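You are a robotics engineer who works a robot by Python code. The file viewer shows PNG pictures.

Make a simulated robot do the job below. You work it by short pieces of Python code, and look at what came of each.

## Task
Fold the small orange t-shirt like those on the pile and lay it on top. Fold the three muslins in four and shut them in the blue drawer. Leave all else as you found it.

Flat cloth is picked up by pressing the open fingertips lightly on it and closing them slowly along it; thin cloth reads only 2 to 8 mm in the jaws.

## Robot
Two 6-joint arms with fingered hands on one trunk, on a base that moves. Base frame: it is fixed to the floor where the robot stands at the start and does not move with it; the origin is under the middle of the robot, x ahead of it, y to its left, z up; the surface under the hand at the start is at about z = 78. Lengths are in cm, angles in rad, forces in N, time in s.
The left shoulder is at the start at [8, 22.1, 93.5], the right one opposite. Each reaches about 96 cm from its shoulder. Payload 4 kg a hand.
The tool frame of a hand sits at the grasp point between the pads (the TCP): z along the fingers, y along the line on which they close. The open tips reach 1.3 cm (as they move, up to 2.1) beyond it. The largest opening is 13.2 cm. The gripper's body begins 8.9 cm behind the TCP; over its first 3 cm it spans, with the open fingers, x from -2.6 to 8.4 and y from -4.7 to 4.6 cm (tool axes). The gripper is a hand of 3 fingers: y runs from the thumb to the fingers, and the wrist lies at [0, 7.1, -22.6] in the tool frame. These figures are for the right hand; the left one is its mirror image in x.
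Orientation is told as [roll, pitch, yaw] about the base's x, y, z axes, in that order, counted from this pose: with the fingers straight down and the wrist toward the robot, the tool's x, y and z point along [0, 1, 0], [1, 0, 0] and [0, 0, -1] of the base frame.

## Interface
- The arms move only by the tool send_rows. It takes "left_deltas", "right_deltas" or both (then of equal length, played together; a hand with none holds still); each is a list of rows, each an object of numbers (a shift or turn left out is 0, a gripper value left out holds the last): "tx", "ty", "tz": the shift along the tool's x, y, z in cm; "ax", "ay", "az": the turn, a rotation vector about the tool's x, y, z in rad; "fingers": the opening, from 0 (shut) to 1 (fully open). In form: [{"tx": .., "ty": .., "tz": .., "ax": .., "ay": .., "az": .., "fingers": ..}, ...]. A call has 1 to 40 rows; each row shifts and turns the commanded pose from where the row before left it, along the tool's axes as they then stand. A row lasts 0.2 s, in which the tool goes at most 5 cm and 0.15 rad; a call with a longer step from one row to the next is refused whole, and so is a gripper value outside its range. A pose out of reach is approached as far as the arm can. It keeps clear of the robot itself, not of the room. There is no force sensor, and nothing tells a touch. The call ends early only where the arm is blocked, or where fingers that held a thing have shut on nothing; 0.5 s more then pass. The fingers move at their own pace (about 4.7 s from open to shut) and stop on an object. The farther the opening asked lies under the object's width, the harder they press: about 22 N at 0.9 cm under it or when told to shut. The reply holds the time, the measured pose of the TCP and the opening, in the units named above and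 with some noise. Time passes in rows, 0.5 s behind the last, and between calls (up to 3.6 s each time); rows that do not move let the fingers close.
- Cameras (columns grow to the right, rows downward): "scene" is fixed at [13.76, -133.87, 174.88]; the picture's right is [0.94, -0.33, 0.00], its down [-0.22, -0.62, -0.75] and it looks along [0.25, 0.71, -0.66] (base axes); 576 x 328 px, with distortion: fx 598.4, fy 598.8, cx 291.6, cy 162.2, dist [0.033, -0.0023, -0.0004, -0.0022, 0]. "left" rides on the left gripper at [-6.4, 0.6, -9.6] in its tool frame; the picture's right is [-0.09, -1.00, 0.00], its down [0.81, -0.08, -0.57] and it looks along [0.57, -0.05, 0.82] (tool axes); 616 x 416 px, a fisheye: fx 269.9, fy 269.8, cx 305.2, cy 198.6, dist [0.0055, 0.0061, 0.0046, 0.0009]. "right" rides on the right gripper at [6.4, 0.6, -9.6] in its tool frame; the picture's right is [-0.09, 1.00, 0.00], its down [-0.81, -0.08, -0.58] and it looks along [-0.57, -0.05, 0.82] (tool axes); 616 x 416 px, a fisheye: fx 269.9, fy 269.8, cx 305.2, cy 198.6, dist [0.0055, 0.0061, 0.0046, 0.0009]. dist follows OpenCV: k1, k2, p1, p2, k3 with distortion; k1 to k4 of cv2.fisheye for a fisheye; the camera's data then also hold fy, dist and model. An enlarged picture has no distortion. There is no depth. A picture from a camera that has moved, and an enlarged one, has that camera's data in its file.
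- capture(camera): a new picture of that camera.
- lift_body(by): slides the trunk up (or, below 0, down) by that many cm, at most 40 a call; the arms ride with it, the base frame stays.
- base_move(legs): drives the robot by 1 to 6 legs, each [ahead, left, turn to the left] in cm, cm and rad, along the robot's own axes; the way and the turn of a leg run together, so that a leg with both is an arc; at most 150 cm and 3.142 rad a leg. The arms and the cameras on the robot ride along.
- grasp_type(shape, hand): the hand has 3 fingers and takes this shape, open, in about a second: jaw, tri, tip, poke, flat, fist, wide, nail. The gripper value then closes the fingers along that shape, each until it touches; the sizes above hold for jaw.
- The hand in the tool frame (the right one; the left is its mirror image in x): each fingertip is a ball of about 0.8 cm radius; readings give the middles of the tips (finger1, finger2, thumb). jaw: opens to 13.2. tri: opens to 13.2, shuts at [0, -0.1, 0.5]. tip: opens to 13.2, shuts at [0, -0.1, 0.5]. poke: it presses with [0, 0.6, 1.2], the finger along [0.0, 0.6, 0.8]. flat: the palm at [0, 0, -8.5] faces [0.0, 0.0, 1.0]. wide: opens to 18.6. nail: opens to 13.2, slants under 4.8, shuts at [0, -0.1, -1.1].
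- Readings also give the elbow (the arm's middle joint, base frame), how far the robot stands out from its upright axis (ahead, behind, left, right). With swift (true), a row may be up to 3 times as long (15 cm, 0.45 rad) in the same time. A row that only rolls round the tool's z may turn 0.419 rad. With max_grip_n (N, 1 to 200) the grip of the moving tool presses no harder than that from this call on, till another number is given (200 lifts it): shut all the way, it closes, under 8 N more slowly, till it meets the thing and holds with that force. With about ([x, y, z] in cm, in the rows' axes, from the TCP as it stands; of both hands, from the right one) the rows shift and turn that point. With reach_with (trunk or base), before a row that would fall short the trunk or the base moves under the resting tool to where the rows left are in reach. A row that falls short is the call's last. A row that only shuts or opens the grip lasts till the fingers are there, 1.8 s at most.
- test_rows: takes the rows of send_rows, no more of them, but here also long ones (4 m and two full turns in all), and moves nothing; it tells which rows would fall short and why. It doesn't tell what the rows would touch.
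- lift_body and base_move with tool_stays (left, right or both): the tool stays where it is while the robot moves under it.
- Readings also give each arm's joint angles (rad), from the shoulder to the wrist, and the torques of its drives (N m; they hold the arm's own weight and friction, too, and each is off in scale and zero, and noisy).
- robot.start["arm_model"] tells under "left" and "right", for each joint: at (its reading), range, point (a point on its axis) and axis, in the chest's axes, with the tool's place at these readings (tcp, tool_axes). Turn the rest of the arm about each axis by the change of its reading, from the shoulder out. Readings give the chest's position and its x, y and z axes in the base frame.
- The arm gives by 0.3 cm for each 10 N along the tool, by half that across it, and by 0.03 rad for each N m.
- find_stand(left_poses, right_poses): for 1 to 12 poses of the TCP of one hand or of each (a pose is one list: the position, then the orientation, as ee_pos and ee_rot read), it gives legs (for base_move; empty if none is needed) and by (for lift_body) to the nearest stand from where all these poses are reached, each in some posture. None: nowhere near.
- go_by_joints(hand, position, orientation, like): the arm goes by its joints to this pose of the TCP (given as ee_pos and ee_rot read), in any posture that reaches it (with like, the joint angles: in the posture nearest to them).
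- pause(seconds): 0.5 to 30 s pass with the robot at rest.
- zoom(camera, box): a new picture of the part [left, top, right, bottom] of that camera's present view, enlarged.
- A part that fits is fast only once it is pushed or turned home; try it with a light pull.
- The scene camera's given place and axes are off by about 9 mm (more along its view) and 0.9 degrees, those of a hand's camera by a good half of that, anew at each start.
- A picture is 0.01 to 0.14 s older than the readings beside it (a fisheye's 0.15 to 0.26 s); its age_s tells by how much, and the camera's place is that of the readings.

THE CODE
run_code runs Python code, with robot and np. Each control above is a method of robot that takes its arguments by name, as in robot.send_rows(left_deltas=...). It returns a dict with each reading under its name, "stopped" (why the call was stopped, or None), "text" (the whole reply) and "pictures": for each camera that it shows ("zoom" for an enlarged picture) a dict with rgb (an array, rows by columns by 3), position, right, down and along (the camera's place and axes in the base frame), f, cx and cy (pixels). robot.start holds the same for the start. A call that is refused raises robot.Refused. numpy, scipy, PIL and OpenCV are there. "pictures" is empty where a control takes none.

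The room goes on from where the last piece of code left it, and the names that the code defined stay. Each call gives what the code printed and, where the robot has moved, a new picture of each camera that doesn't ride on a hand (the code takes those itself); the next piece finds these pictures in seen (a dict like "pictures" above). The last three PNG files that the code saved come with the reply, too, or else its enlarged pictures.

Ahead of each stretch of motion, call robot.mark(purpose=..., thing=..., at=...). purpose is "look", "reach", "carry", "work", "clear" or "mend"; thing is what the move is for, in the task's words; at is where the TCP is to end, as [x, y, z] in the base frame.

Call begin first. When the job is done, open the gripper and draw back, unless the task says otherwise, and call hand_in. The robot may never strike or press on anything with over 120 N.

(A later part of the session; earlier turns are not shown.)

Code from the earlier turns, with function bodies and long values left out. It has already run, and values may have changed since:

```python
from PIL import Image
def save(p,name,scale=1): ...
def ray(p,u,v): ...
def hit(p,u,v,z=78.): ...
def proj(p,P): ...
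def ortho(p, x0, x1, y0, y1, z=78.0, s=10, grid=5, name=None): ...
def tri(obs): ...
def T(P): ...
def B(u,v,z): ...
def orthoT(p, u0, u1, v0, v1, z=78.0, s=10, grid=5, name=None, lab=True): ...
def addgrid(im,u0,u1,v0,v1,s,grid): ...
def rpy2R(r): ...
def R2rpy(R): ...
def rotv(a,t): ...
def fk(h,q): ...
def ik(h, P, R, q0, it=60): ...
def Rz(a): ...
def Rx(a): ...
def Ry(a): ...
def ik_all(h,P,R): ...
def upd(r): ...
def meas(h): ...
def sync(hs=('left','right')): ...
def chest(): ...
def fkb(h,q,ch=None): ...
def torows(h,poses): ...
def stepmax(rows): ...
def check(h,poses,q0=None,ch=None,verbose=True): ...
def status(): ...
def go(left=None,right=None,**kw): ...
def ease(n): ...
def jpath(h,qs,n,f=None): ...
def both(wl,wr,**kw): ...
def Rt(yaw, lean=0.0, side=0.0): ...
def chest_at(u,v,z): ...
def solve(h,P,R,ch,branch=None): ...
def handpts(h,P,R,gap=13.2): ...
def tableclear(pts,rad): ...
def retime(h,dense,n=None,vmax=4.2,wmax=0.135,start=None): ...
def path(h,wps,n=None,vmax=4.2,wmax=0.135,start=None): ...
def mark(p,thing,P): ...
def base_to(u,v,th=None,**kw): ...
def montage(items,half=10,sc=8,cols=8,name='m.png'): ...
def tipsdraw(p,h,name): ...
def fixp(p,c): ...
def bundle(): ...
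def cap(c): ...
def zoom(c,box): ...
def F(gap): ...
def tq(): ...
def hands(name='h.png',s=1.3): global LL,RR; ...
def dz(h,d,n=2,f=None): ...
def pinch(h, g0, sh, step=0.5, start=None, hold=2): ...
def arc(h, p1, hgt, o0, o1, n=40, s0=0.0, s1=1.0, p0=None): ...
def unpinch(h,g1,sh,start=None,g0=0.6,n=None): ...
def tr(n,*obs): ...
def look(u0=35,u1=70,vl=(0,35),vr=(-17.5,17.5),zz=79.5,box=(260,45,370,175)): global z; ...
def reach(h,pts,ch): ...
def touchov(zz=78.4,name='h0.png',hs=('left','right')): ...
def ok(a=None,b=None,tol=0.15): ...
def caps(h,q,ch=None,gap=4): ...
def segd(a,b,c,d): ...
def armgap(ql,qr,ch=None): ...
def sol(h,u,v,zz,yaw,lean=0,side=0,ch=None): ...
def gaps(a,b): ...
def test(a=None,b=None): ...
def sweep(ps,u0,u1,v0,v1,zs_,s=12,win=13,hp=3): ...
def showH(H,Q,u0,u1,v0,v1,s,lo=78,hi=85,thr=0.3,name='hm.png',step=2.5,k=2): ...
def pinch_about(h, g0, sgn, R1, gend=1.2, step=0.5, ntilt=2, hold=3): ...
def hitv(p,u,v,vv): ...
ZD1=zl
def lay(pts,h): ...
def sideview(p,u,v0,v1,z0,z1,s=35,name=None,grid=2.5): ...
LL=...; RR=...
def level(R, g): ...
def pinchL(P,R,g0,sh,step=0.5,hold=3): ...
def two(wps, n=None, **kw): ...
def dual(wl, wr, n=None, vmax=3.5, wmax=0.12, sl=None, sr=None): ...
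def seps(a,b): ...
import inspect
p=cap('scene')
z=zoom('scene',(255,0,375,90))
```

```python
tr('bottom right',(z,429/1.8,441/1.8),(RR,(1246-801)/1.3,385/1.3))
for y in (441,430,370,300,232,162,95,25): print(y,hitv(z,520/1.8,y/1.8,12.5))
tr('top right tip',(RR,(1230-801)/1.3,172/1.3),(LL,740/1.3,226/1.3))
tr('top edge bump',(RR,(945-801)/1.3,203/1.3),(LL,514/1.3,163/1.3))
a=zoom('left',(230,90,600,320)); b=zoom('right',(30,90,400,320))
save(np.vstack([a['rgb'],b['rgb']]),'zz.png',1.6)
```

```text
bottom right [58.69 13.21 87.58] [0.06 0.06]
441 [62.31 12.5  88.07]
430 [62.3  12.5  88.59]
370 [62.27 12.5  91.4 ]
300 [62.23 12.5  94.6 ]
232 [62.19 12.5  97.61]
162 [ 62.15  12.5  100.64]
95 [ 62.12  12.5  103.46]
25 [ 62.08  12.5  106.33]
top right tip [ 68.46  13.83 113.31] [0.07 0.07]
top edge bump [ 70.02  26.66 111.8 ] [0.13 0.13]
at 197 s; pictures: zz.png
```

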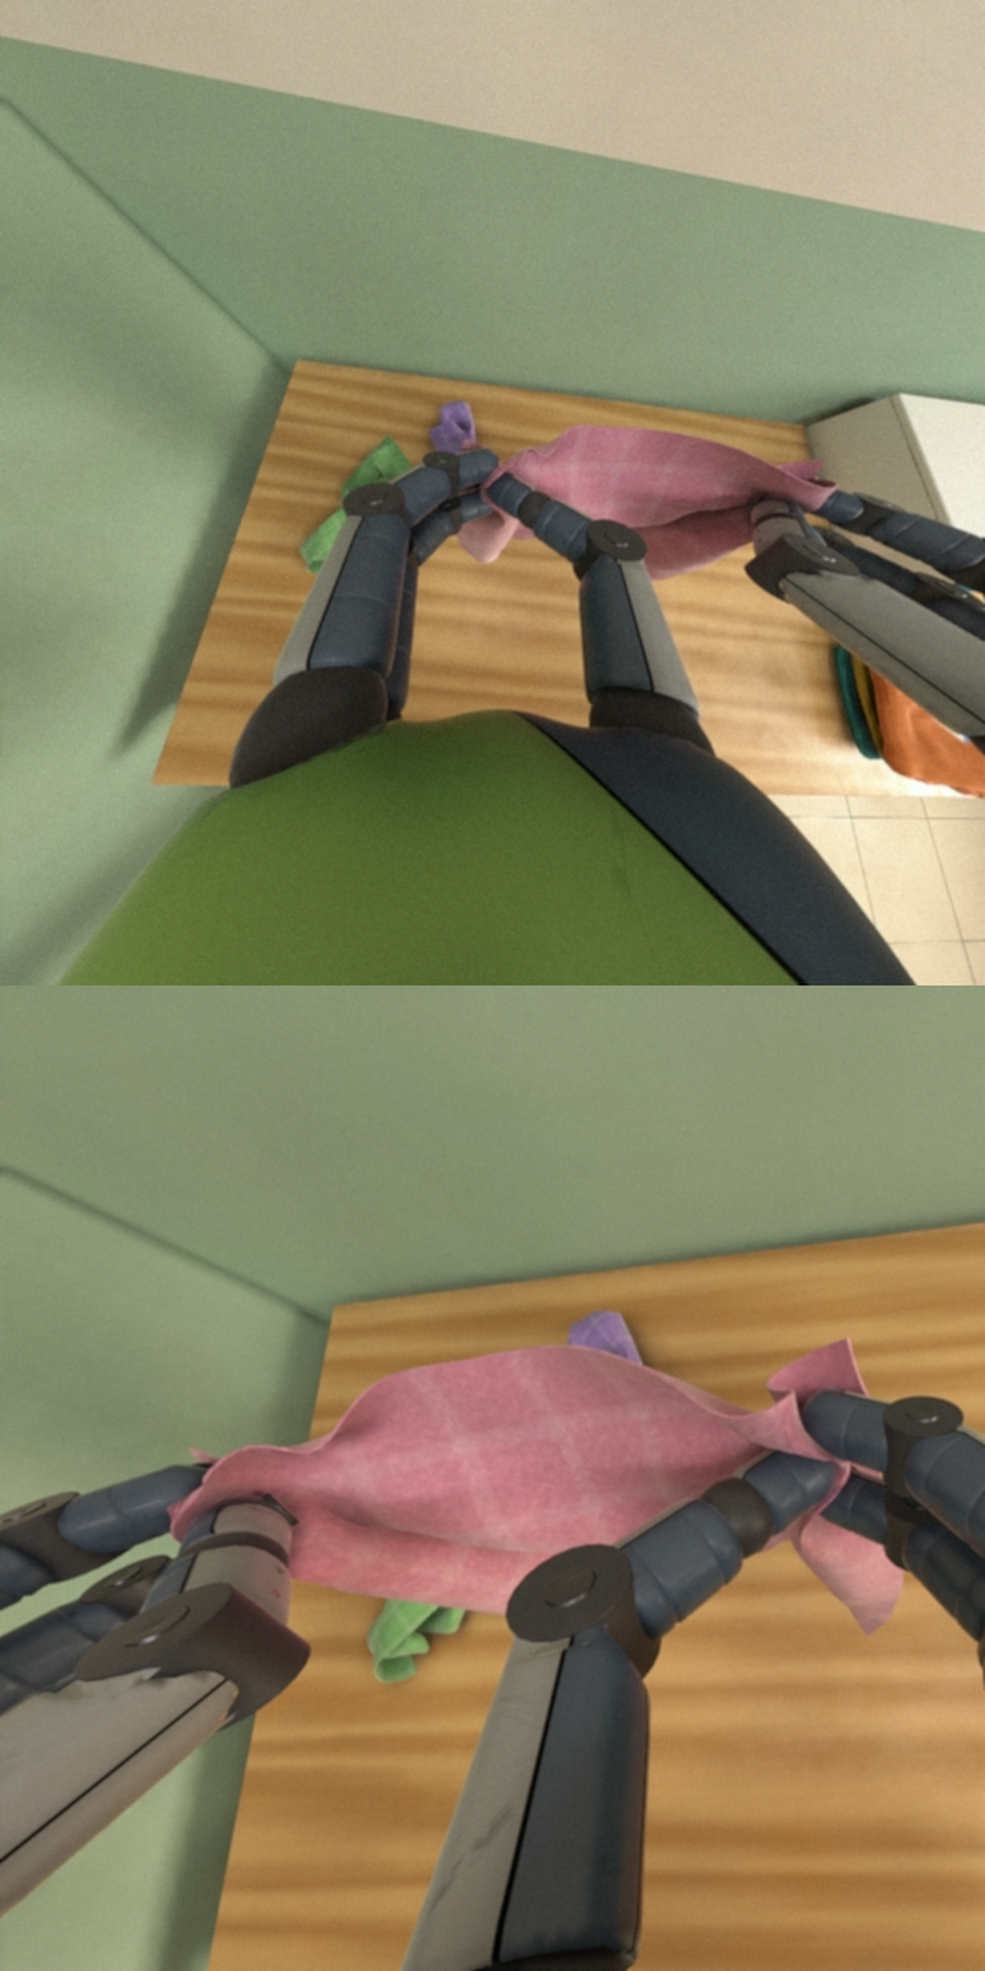

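```python
print(type(ZD1), ZD1.keys() if isinstance(ZD1,dict) else len(ZD1))
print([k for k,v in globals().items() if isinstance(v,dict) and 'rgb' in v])
save(ZD1,'zd1.png',1.6)
zd=zoom('scene',(130,200,440,328)); save(zd,'zd.png',2)
```

```text
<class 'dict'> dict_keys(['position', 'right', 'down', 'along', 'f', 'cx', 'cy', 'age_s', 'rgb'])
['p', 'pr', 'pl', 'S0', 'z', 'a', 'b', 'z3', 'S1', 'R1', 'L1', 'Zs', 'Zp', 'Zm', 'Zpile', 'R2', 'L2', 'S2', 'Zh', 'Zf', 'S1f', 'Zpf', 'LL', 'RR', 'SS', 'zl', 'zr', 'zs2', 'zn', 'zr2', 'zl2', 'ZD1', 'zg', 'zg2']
at 197 s; pictures: zd1.png, zd.png
```

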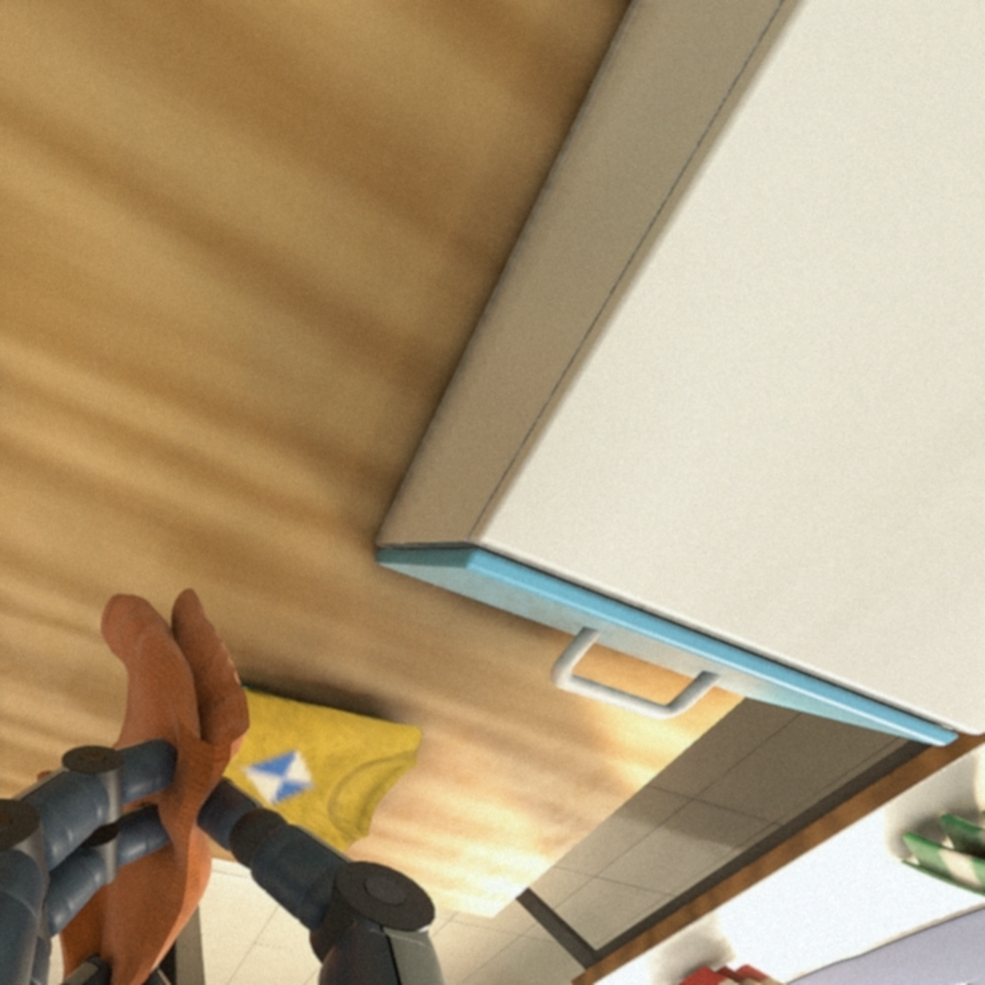

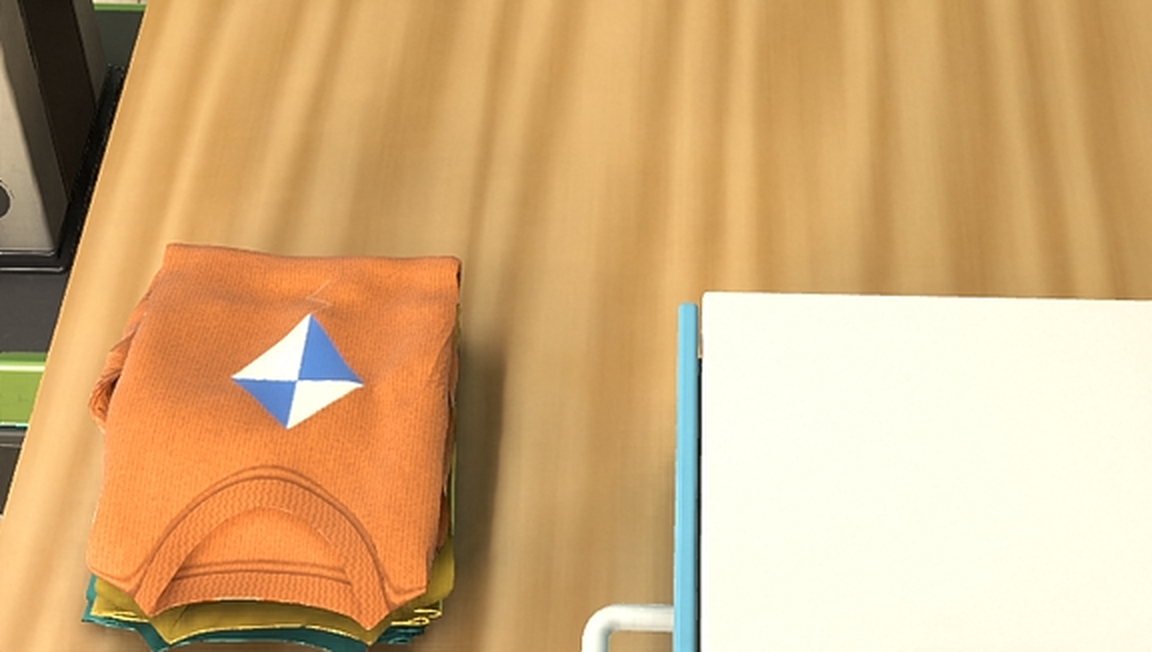

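```python
print('left corner', T(hit(LL,385/1.3,360/1.3,87.6)))
for bu,bv,cz in ((12.5,-22,140.5),(12.5,-28,140.5),(12.5,-34,140.5),(16,-30,140.5)):
    ch=chest_at(bu,bv,cz); print('base',bu,bv,cz)
    for nm,h,a in [('in hi R','right',(58,-80,98,-2.7,0,0)),('in hi L','right',(58,-60,98,-2.7,0,0)),
                   ('mid R','right',(60,-78,90,-1.57,0.1,0)),('mid L','right',(60,-58,90,-1.57,0.1,0)),
                   ('low R','right',(61,-74,84,-1.57,0.4,-0.4)),('low L','right',(61,-53,84,-1.57,0.4,-0.2)),('low R2','right',(61,-83,84,-1.57,0.4,0.0)),
                   ('hang l','left',(74,-11,104,1.2,1.0,0)),('hang r','right',(74,-28,104,-1.2,1.0,0)),
                   ('lay l','left',(52,-11,85,1.4,0.9,0)),('lay r','right',(52,-28,85,-1.4,0.9,0)),
                   ('end l','left',(70,-11,79.5,1.57,0,0)),('end r','right',(70,-28,79.5,-1.57,0,0)),
                   ('mid1','right',(65,-19,79.5,-1.57,0,0)),('mid1 hi','right',(65,-19,98,-1.57,0,0)),
                   ]:
        q,e,m=sol(h,*a,ch=ch); print('  %-8s e %.2f m %.2f'%(nm,e,m),end=';')
    print()
```

```text
left corner [61.04 29.84 87.6 ]
base 12.5 -22 140.5
  in hi R  e 0.00 m 0.20;  in hi L  e 0.01 m 0.27;  mid R    e 5.14 m 0.00;  mid L    e 2.59 m 0.00;  low R    e 0.00 m 0.29;  low L    e 0.00 m 0.38;  low R2   e 0.00 m 0.10;  hang l   e 0.00 m 0.48;  hang r   e 0.01 m 0.50;  lay l    e 0.00 m 0.50;  lay r    e 0.01 m 0.53;  end l    e 0.00 m 0.50;  end r    e 0.00 m 0.57;  mid1     e 0.01 m 0.67;  mid1 hi  e 0.00 m 0.26;
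base 12.5 -28 140.5
  in hi R  e 0.00 m 0.20;  in hi L  e 0.01 m 0.32;  mid R    e 5.38 m 0.00;  mid L    e 0.40 m 0.00;  low R    e 0.00 m 0.33;  low L    e 0.00 m 0.48;  low R2   e 0.00 m 0.08;  hang l   e 0.00 m 0.47;  hang r   e 0.00 m 0.56;  lay l    e 0.00 m 0.50;  lay r    e 0.00 m 0.58;  end l    e 0.01 m 0.42;  end r    e 0.00 m 0.66;  mid1     e 0.00 m 0.77;  mid1 hi  e 0.00 m 0.35;
base 12.5 -34 140.5
  in hi R  e 0.00 m 0.22;  in hi L  e 0.00 m 0.32;  mid R    e 4.67 m 0.00;  mid L    e 0.00 m 0.07;  low R    e 0.00 m 0.38;  low L    e 0.01 m 0.57;  low R2   e 0.01 m 0.09;  hang l   e 0.00 m 0.44;  hang r   e 0.00 m 0.65;  lay l    e 0.00 m 0.52;  lay r    e 0.00 m 0.67;  end l    e 0.00 m 0.35;  end r    e 0.01 m 0.76;  mid1     e 0.01 m 0.87;  mid1 hi  e 0.00 m 0.43;
base 16 -30 140.5
  in hi R  e 0.00 m 0.16;  in hi L  e 0.00 m 0.26;  mid R    e 7.03 m 0.00;  mid L    e 0.46 m 0.00;  low R    e 0.00 m 0.31;  low L    e 0.00 m 0.51;  low R2   e 0.00 m 0.02;  hang l   e 0.00 m 0.37;  hang r   e 0.00 m 0.49;  lay l    e 0.00 m 0.45;  lay r    e 0.01 m 0.57;  end l    e 0.01 m 0.36;  end r    e 0.00 m 0.66;  mid1     e 0.02 m 0.78;  mid1 hi  e 0.00 m 0.36;
at 197 s; pictures: none, as the robot has not moved
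```

```python
mark('carry','pink muslin',B(72,-24,106))
base_to(12.5,-28)
status()
a,b=dual(*two([(72,-24,106.5,17,1.05,1.15)]),vmax=2.5,wmax=0.09)
if ok(a,b) and gaps(a,b)>0.5:
    go(left=a,right=b); status()
else: print(gaps(a,b))
hands('h0.png')
z=zoom('scene',(260,20,440,190)); save(z,'z0.png',1.8)
```

```text
base [ 12.71 -27.69   0.  ] hd -0.002 None
left T [ 65.85 -19.81 111.96] err [0. 0. 0.] rot err 0.000 gap 0.77 q [-0.26  0.    0.    2.44  0.49 -1.47  1.74]
right T [ 65.93 -35.81 111.97] err [0. 0. 0.] rot err 0.000 gap 0.53 q [-0.23  0.    0.    2.44  0.52 -1.48  1.73]
t 199.7 chest [ 12.79 -27.35 140.54] stopped None
left maxerr 0.00 margins [1.62 1.15 0.15 2.31 0.54 1.29] dq 0.11 elbow zmin 103.0 qend [-0.11 -0.    0.    2.21  0.55 -1.45  1.07]
right maxerr 0.00 margins [1.56 1.16 0.15 2.34 0.53 1.3 ] dq 0.09 elbow zmin 103.1 qend [-0.31  0.03  0.    2.16  0.42 -1.37  1.2 ]
Traceback (most recent call last):
  File "code84", line 6, in <module>
    if ok(a,b) and gaps(a,b)>0.5:
                   ^^^^^^^^^^^^^
TypeError: '>' not supported between instances of 'tuple' and 'float'
at 200 s; pictures: scene
```

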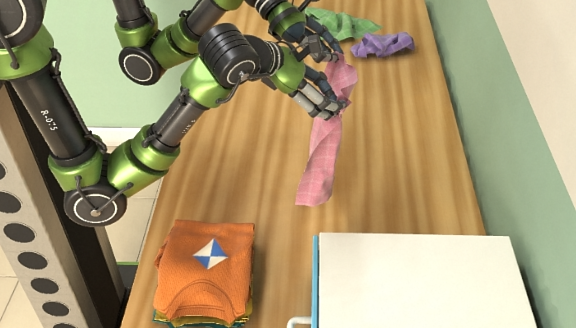

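```python
print(gaps(a,b))
if gaps(a,b)[0]>0.5:
    go(left=a,right=b); status()
hands('h0.png')
z=zoom('scene',(270,40,430,230)); save(z,'z0.png',2.4)
```

```text
(3.6, 7, 7)
left T [ 71.96 -15.65 106.54] err [-0.04 -0.15  0.04] rot err 0.005 gap 0.77 q [-0.11 -0.01  0.    2.22  0.55 -1.45  1.07]
right T [ 71.99 -32.61 106.53] err [-0.01 -0.11  0.03] rot err 0.003 gap 0.51 q [-0.31  0.03  0.    2.17  0.42 -1.38  1.21]
t 205.5 chest [ 12.8  -27.55 140.54] stopped None
at 206 s; pictures: scene, h0.png, z0.png
```

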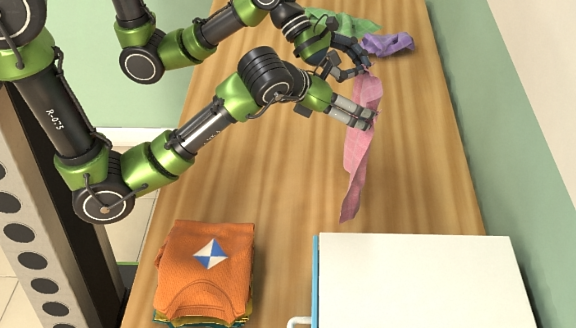

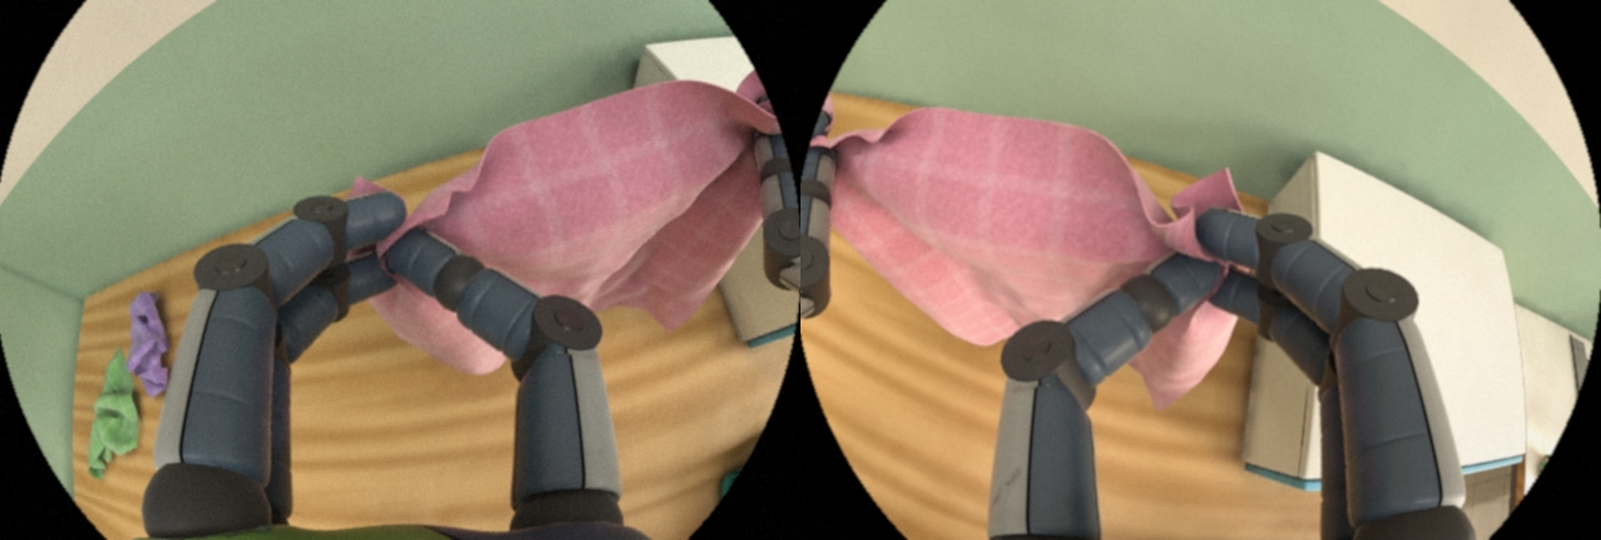

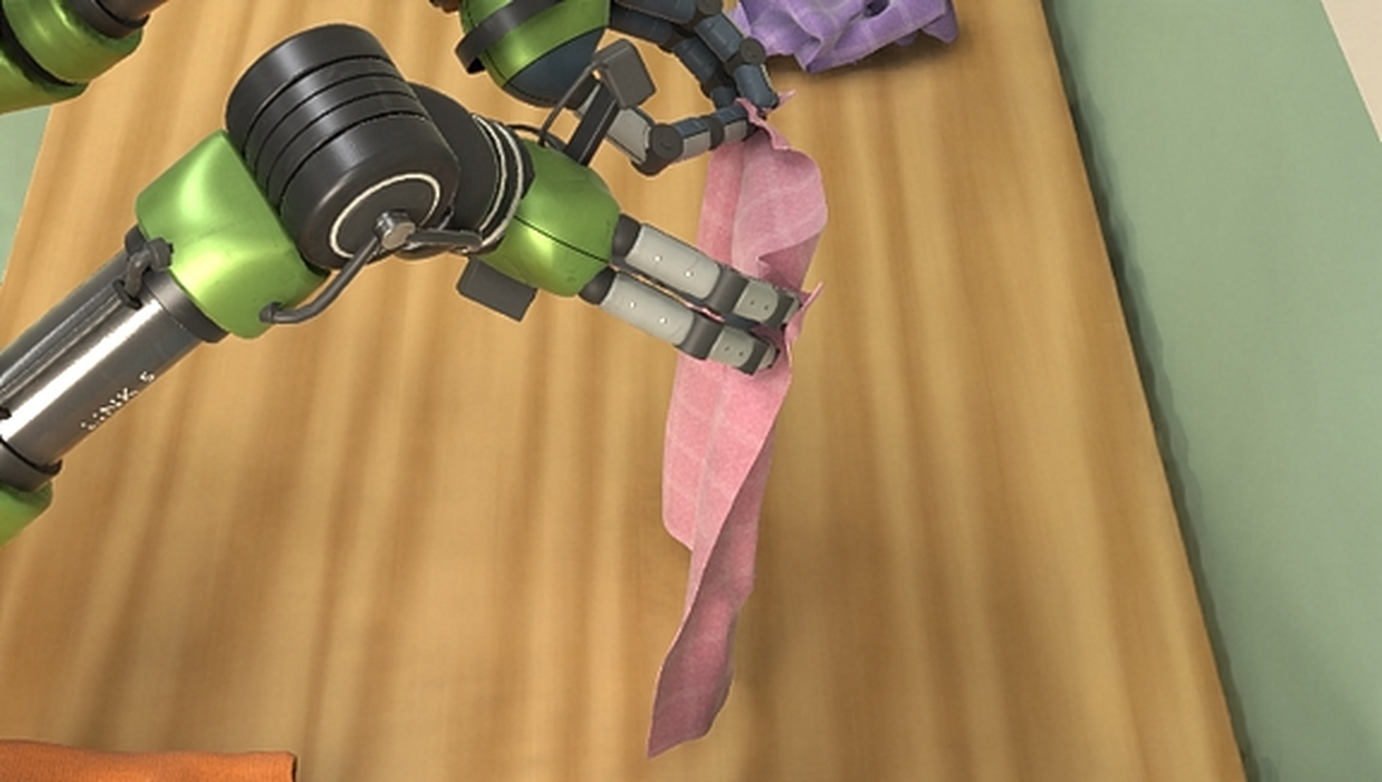

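```python
tr('bottom right',(z,648/2.4,756/2.4),(RR,(1160-801)/1.3,409/1.3),(LL,671/1.3,331/1.3))
tr('bottom left?',(z,666/2.4,530/2.4),(RR,(985-801)/1.3,345/1.3),(LL,485/1.3,374/1.3))
tr('tipL',(z,794/2.4,91/2.4),(LL,357/1.3,177/1.3))
tr('tipR',(z,822/2.4,283/2.4),(RR,(1229-801)/1.3,168/1.3))
a=zoom('left',(280,200,440,310)); b=zoom('right',(60,200,220,310))
save(np.hstack([a['rgb'],b['rgb']]),'zz.png',1.2)
```

```text
bottom right [ 67.5  -36.5   81.42] [0.09 0.22 0.21]
bottom left? [ 69.39 -16.66  78.57] [0.25 0.57 0.41]
tipL [ 74.53 -14.91 107.54] [0.08 0.08]
tipR [ 74.4  -32.39 108.66] [0.04 0.04]
at 210 s; pictures: zz.png
```

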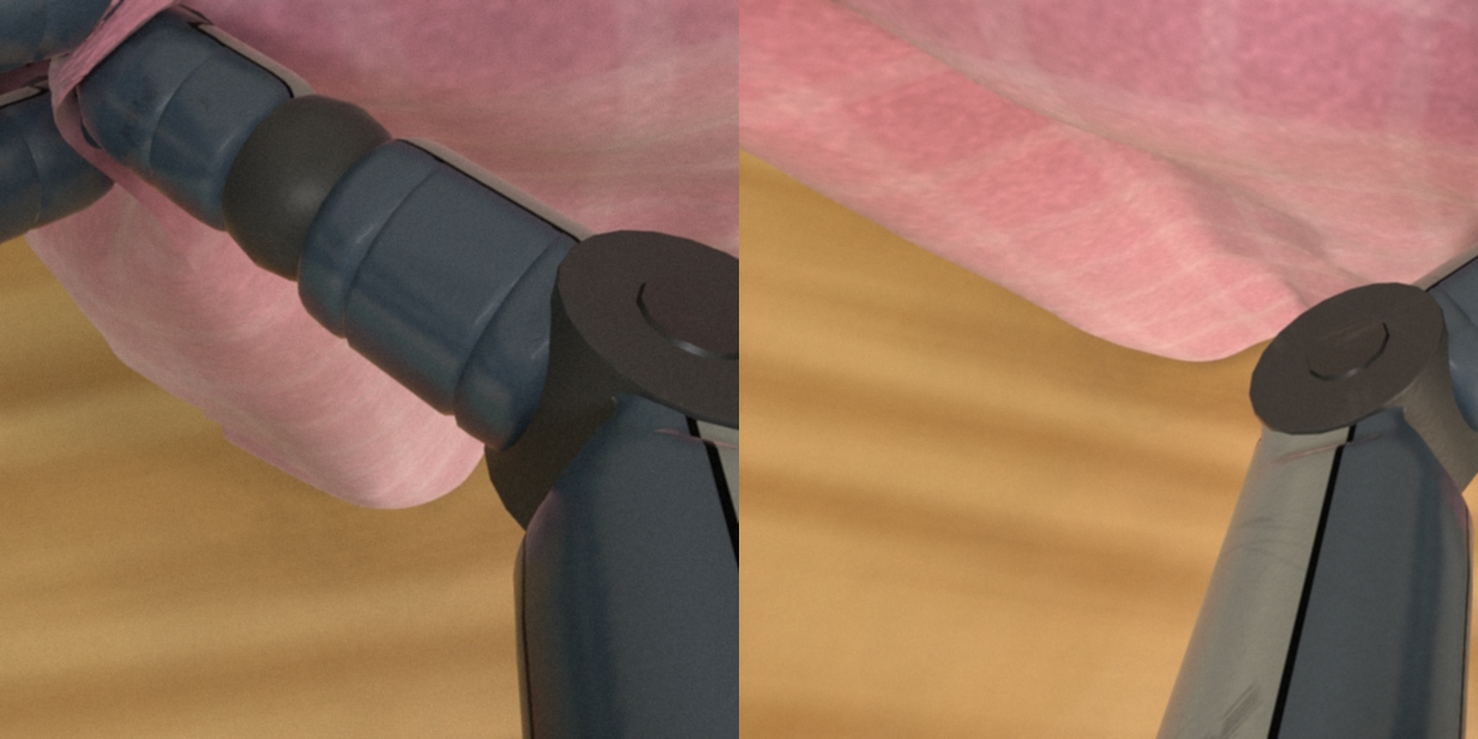

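```python
for x,y in ((225,437),(300,480),(390,508),(480,455),(110,345),(25,235)):
    print((x,y),T(hit(a,x/1.2,y/1.2,81.2)))
o1=orthoT(LL,55,85,-42,-6,z=81.2,s=20,grid=5); o2=orthoT(RR,55,85,-42,-6,z=81.2,s=20,grid=5)
Image.fromarray(np.hstack([o1,o2])).save('o1.png')
z2=zoom('scene',(330,120,400,230)); save(z2,'z2.png',2.4)
```

```text
(225, 437) [ 71.83 -11.6   81.2 ]
(300, 480) [ 70.09 -13.58  81.2 ]
(390, 508) [ 68.78 -15.99  81.2 ]
(480, 455) [ 69.68 -18.94  81.2 ]
(110, 345) [75.59 -8.43 81.2 ]
(25, 235) [80.22 -6.05 81.2 ]
at 214 s; pictures: o1.png, z2.png
```

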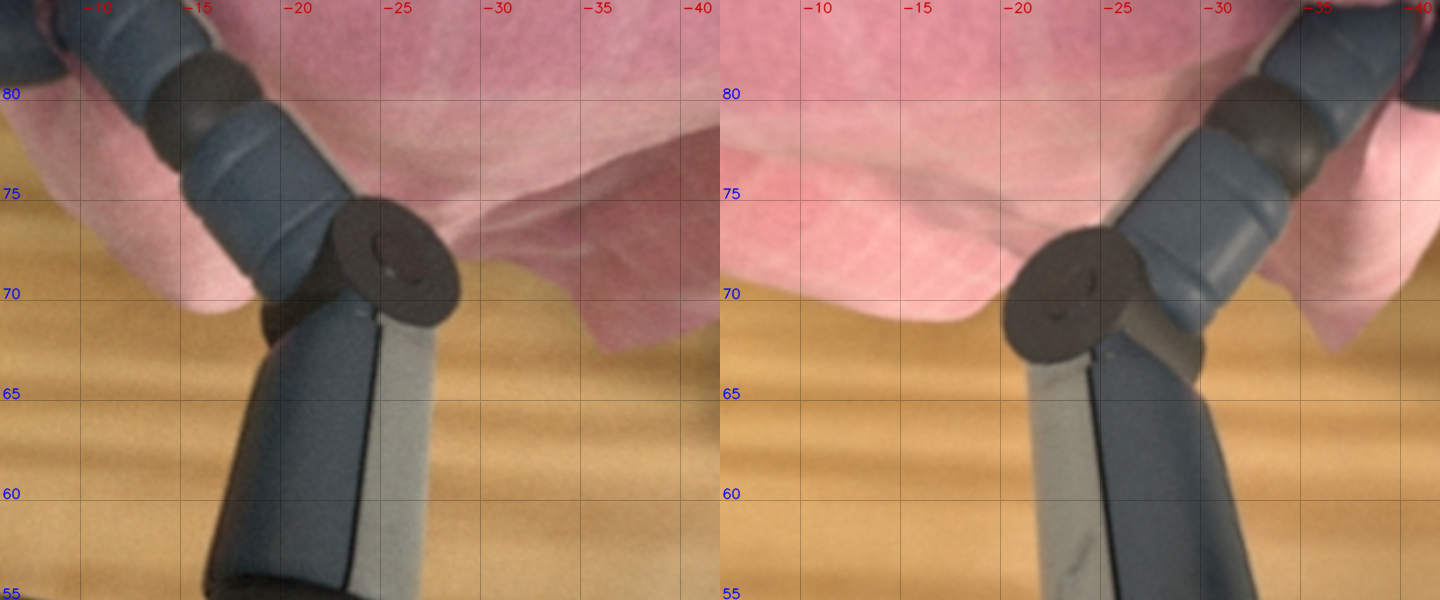

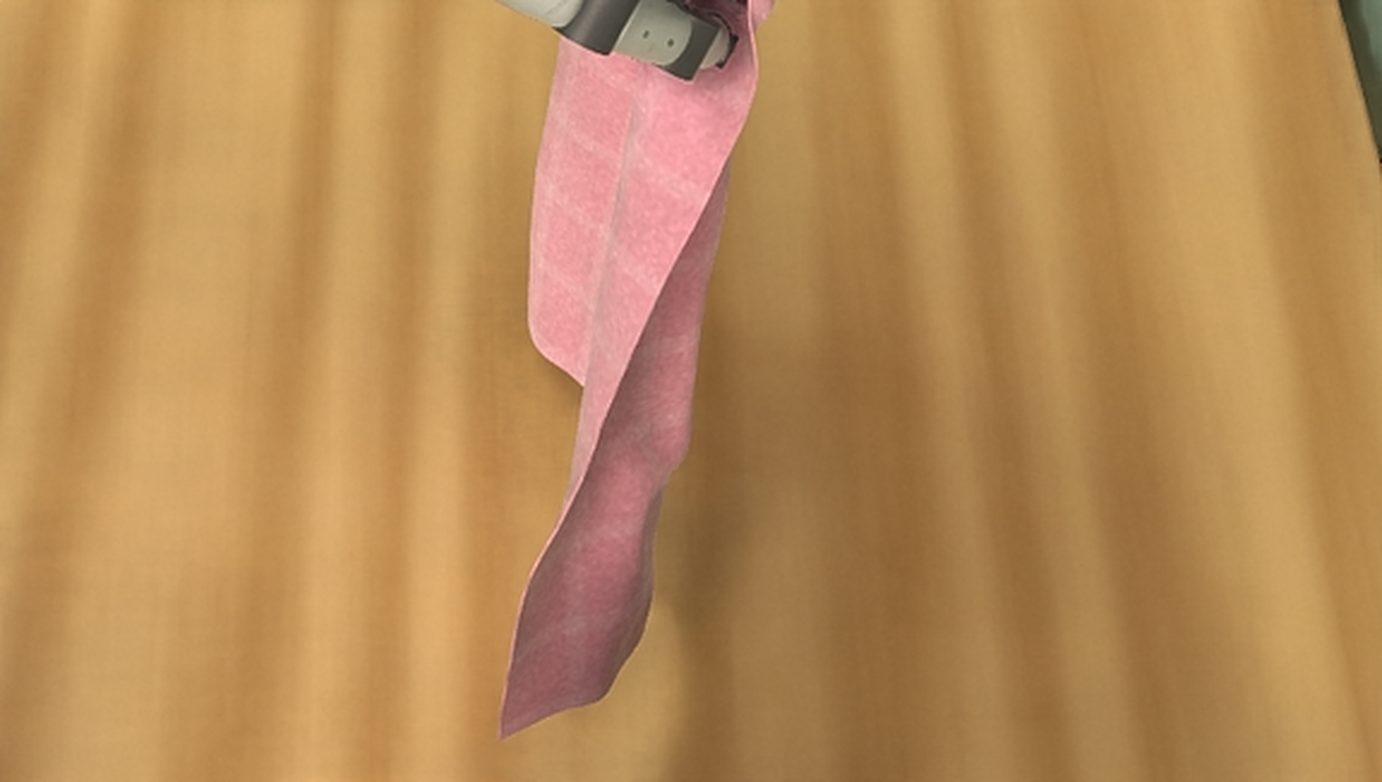

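```python
mark('work','pink muslin',B(54,-24,90))
a,b=dual(*two([(70.5,-24,103.2,17.3,1.05,1.15),(66.5,-24,100.3,17.5,1.05,1.15),(61.5,-24,96.3,17.5,1.05,1.15),(57,-24,92.5,17.5,1.05,1.15),(54,-24,90,17.5,1.05,1.15)]),vmax=2.2,wmax=0.09)
if ok(a,b) and gaps(a,b)[0]>0.5:
    go(left=a,right=b); status()
hands('h0.png')
z=zoom('scene',(250,110,410,240)); save(z,'z0.png',2.2)
o1=orthoT(LL,50,80,-42,-6,z=78.4,s=20,grid=2.5); o2=orthoT(RR,50,80,-42,-6,z=78.4,s=20,grid=2.5)
Image.fromarray(np.hstack([o1,o2])).save('o1.png')
```

```text
left maxerr 0.01 margins [1.65 0.54 0.33 2.21 0.57 1.95] dq 0.06 elbow zmin 102.9 qend [-0.21 -0.62  0.    2.18  0.65 -0.86  0.77]
right maxerr 0.01 margins [1.27 0.62 0.37 2.44 0.65 1.73] dq 0.06 elbow zmin 102.9 qend [-0.6  -0.53  0.    2.14  0.29 -0.72  1.27]
left T [ 53.99 -15.41  90.01] err [-0.01 -0.16  0.01] rot err 0.005 gap 0.77 q [-0.23 -0.62  0.    2.18  0.64 -0.85  0.78]
right T [ 54.03 -32.89  90.  ] err [ 0.03 -0.14  0.  ] rot err 0.003 gap 0.51 q [-0.59 -0.53  0.    2.14  0.29 -0.73  1.26]
t 217.6 chest [ 12.59 -27.57 140.54] stopped None
at 218 s; pictures: scene, h0.png, z0.png, o1.png
```

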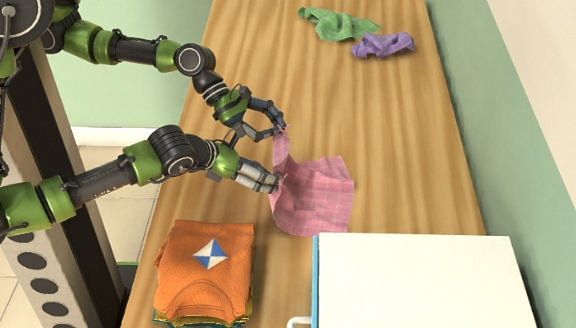

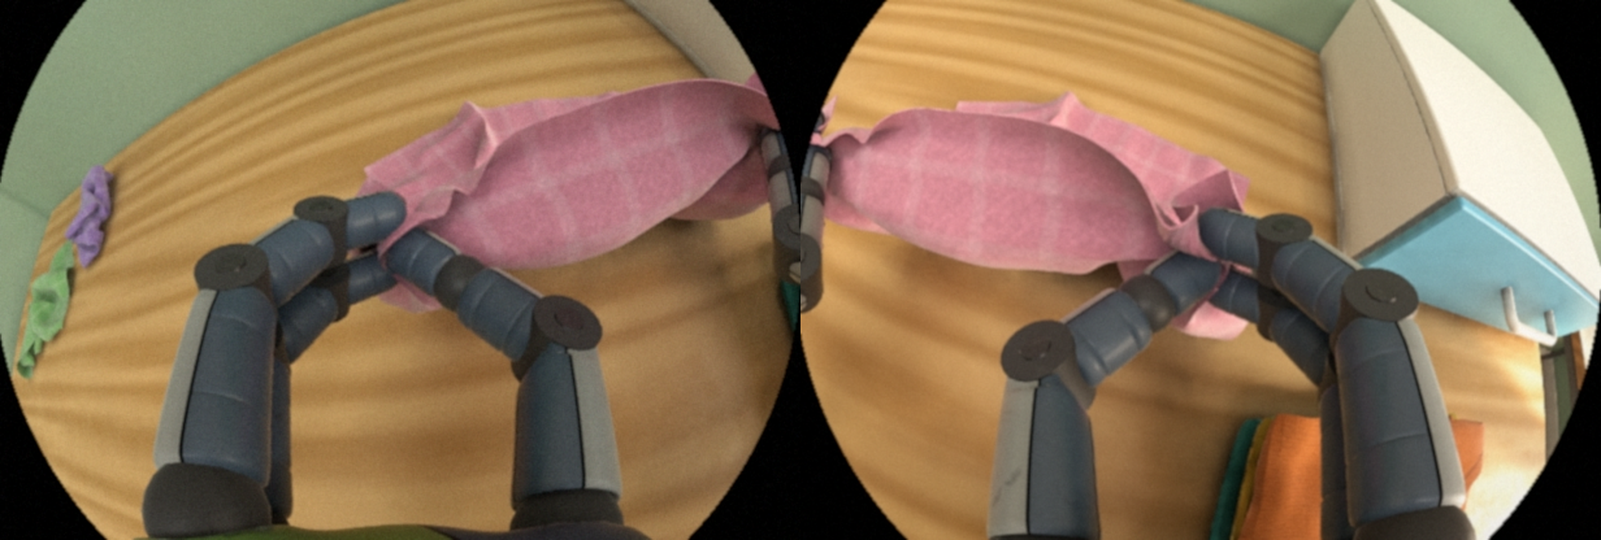

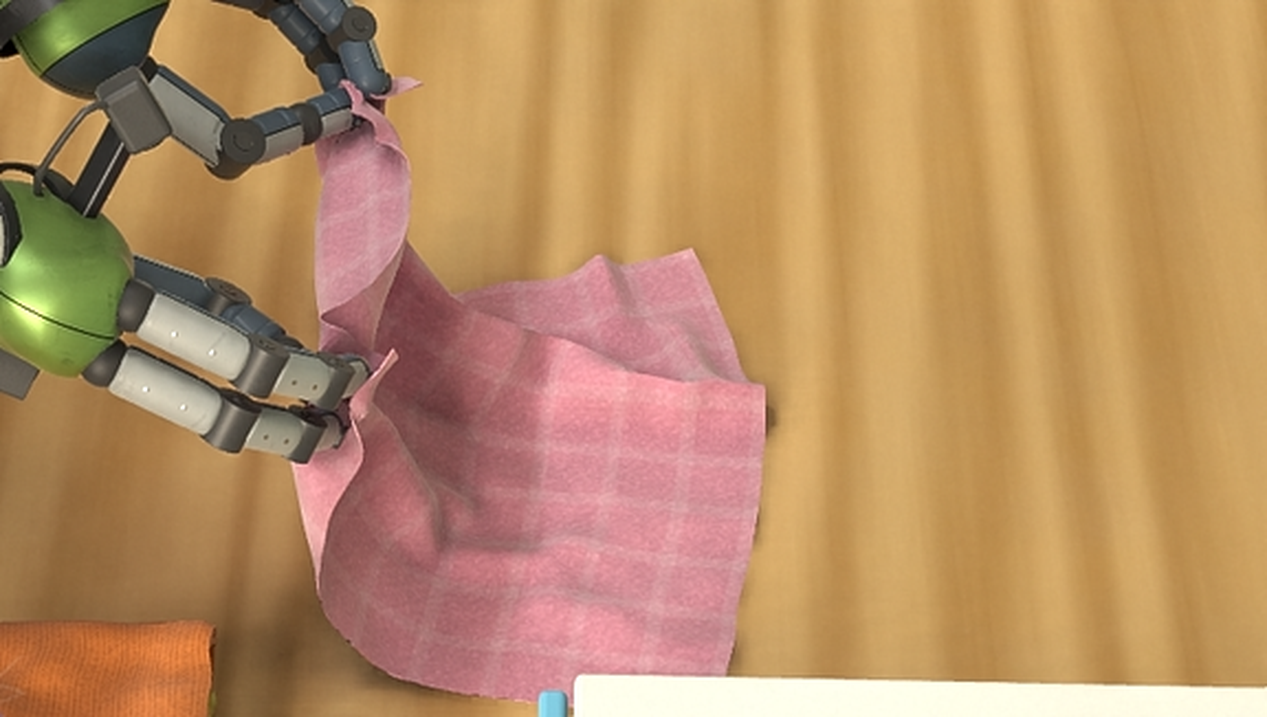

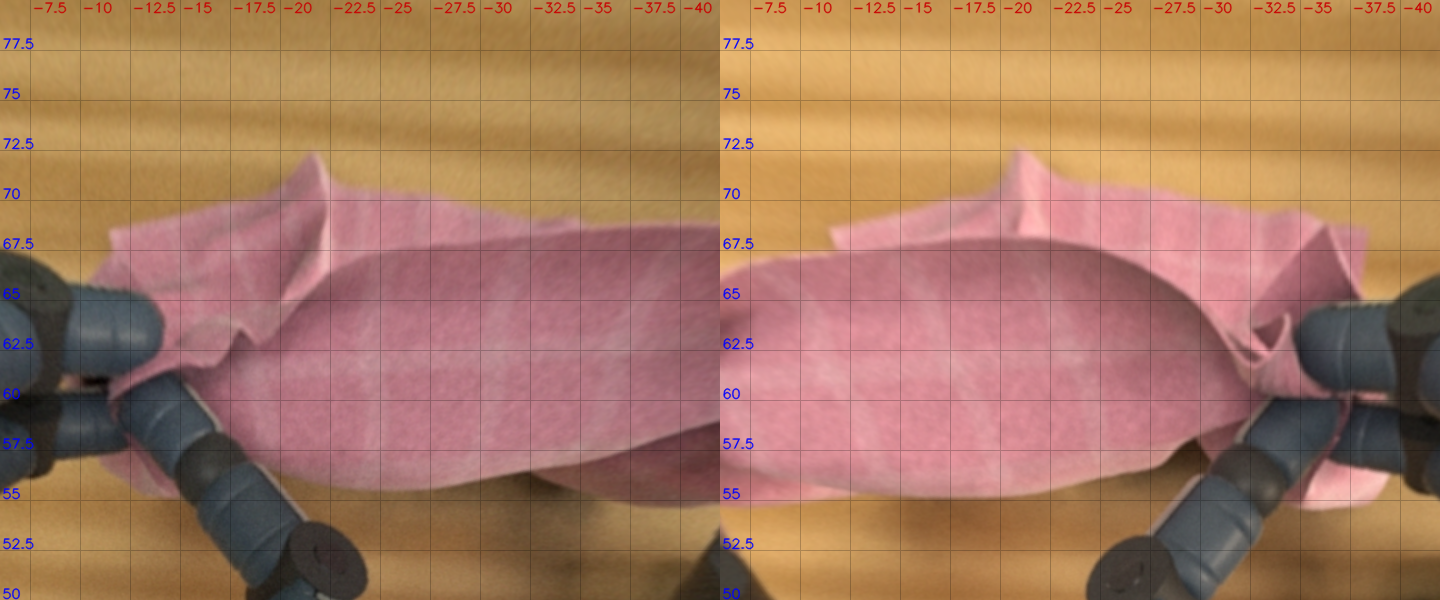

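```python
mark('work','pink muslin',B(66.7,-24.9,81.3))
a,b=dual(*two([(58,-24.3,90.8,17.3,0.85,1.22),(62.5,-24.6,88.5,17,0.55,1.35),(65.7,-24.9,84.8,16.7,0.25,1.48),(66.7,-24.9,81.3,16.5,0.0,1.57)]),vmax=2.4,wmax=0.11)
if ok(a,b) and gaps(a,b)[0]>0.5:
    go(left=a,right=b); status()
def lk(u0=50,u1=75,vl=(-27,-5),vr=(-44,-22),zz=78.8,box=(250,110,410,240),s=30,zs=2.2):
    global z
    hands('h0.png')
    z=zoom('scene',box); save(z,'z0.png',zs)
    o1=orthoT(LL,u0,u1,*vl,z=zz,s=s,grid=2.5); o2=orthoT(RR,u0,u1,*vr,z=zz,s=s,grid=2.5)
    Image.fromarray(np.hstack([o1,o2])).save('o1.png')
lk()
```

```text
left maxerr 0.01 margins [1.66 0.56 0.37 2.17 0.43 1.31] dq 0.14 elbow zmin 102.9 qend [-0.09  0.22  0.    1.42  0.69 -1.58  1.69]
right maxerr 0.01 margins [1.3  0.64 0.41 2.18 0.51 1.23] dq 0.15 elbow zmin 102.9 qend [-0.2   0.25  0.    1.39  0.69 -1.5   1.77]
left T [ 66.74 -16.72  81.34] err [ 0.04 -0.07  0.04] rot err 0.003 gap 0.75 q [-0.09  0.21  0.    1.45  0.69 -1.58  1.7 ]
right T [ 66.76 -33.32  81.3 ] err [ 0.06 -0.17  0.  ] rot err 0.003 gap 0.48 q [-0.2   0.24  0.    1.42  0.68 -1.5   1.77]
t 221.5 chest [ 12.92 -27.55 140.54] stopped None
at 222 s; pictures: scene, h0.png, z0.png, o1.png
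```

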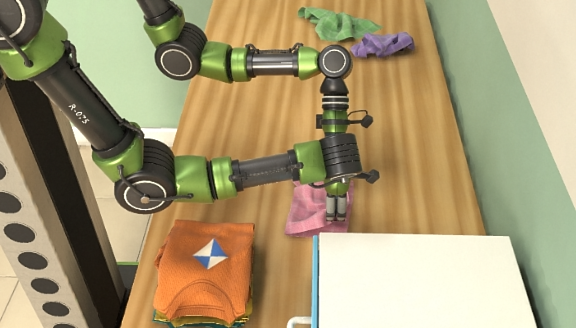

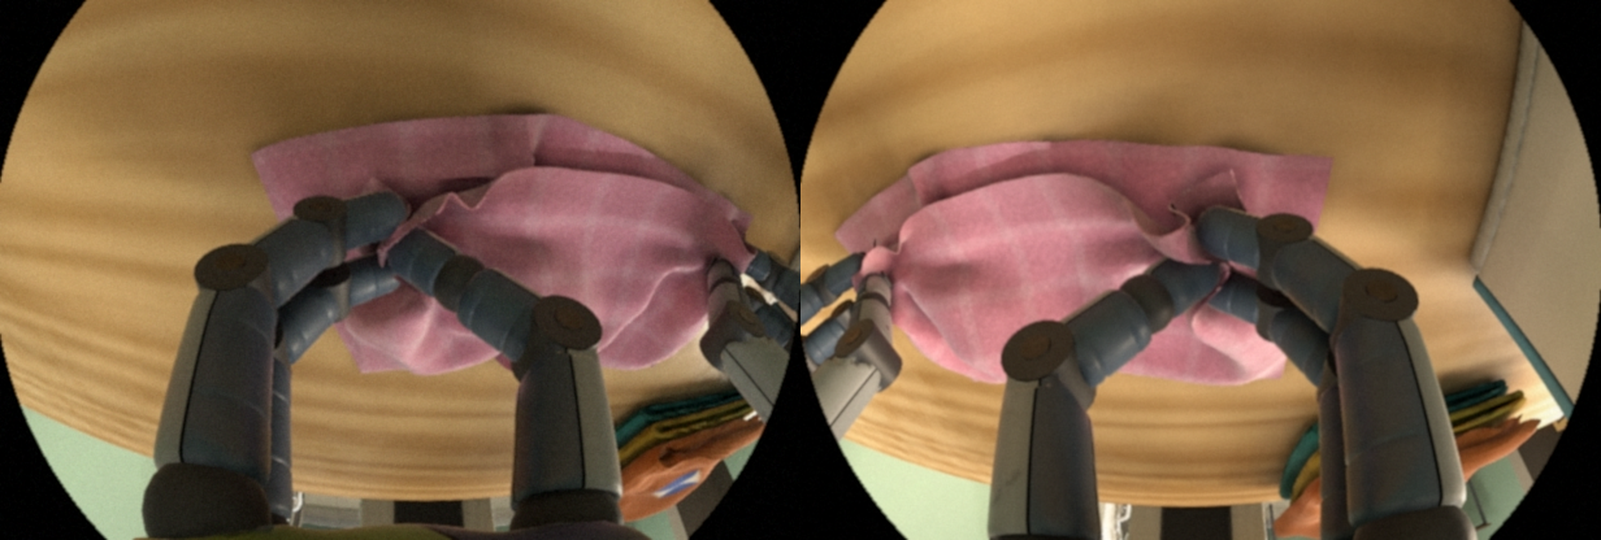

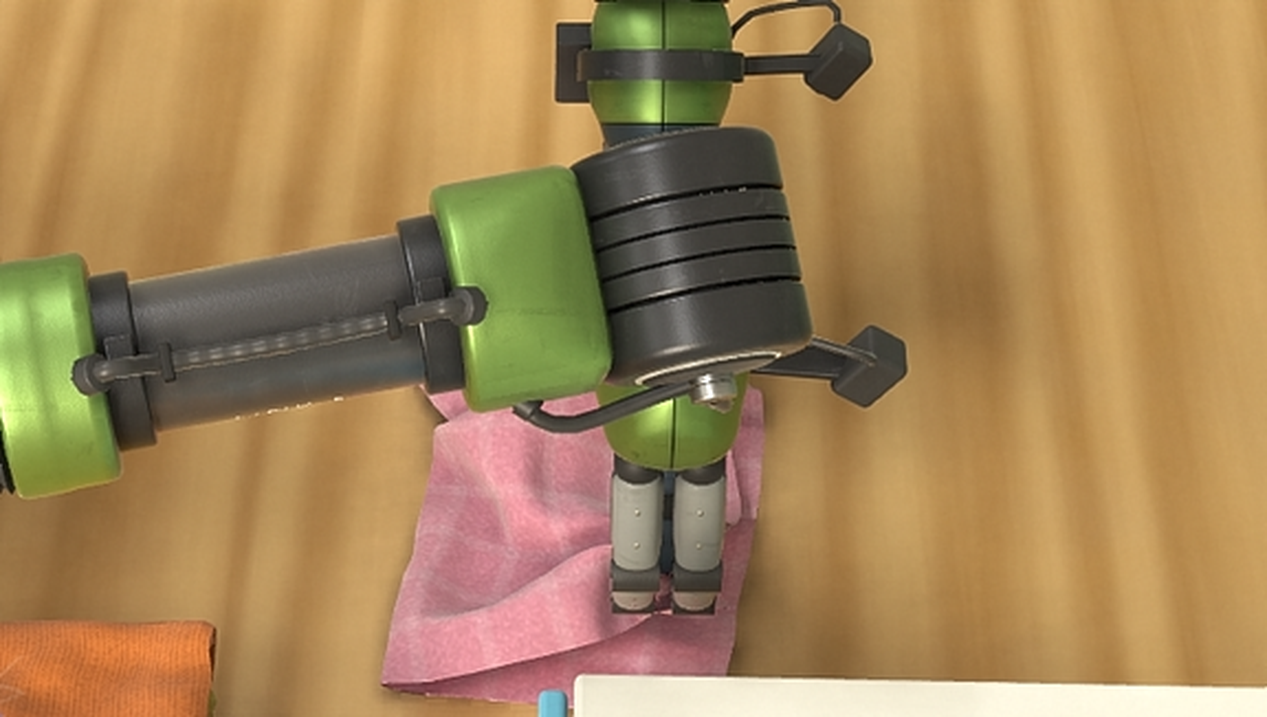

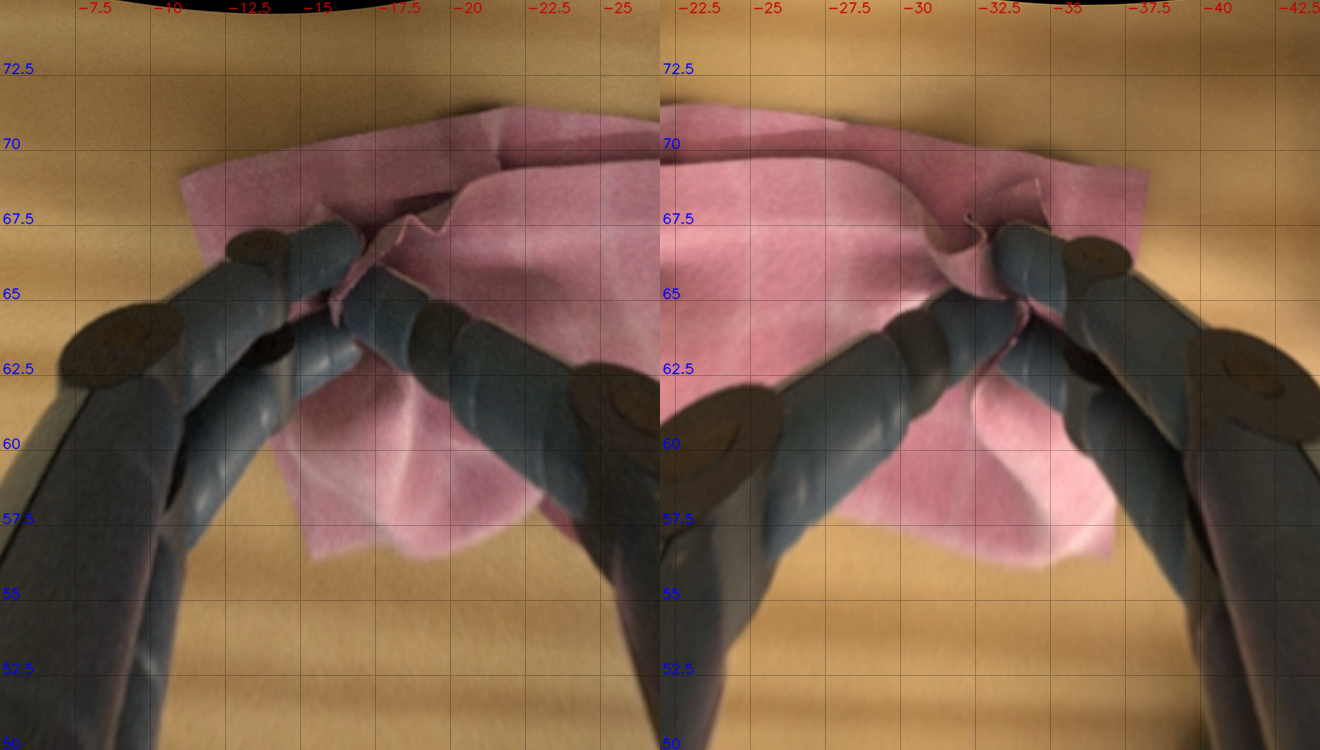

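```python
def unpinchL(P,R,g1,sh,g0=0.6,hold=1):
    y=R[:,1].copy(); n=int(np.ceil((g1-g0)/0.56)); out=[]
    for i in range(n):
        g=g0+(g1-g0)*(i+1)/n
        out.append((P-y*sh*(g-g0)/2,level(R,g),F(g1)))
    return out+[out[-1]]*hold
PL=B(67.2,-16.6,79.5); PR=B(66.7,-33.1,79.5); RL_=Rt(1.57); RR_=Rt(-1.57)
a=path('left',[(PL,level(RL_,0.6))],n=3)+unpinchL(PL,RL_,5.2,-1)
b=path('right',[(PR,level(RR_,0.6))],n=3)+unpinchL(PR,RR_,4.6,-1)
print(T(a[-1][0]),T(b[-1][0]),len(a),len(b))
```

```text
[ 67.2 -14.3  79.5] [ 66.7 -35.1  79.5] 13 12
at 222 s; pictures: none, as the robot has not moved
```

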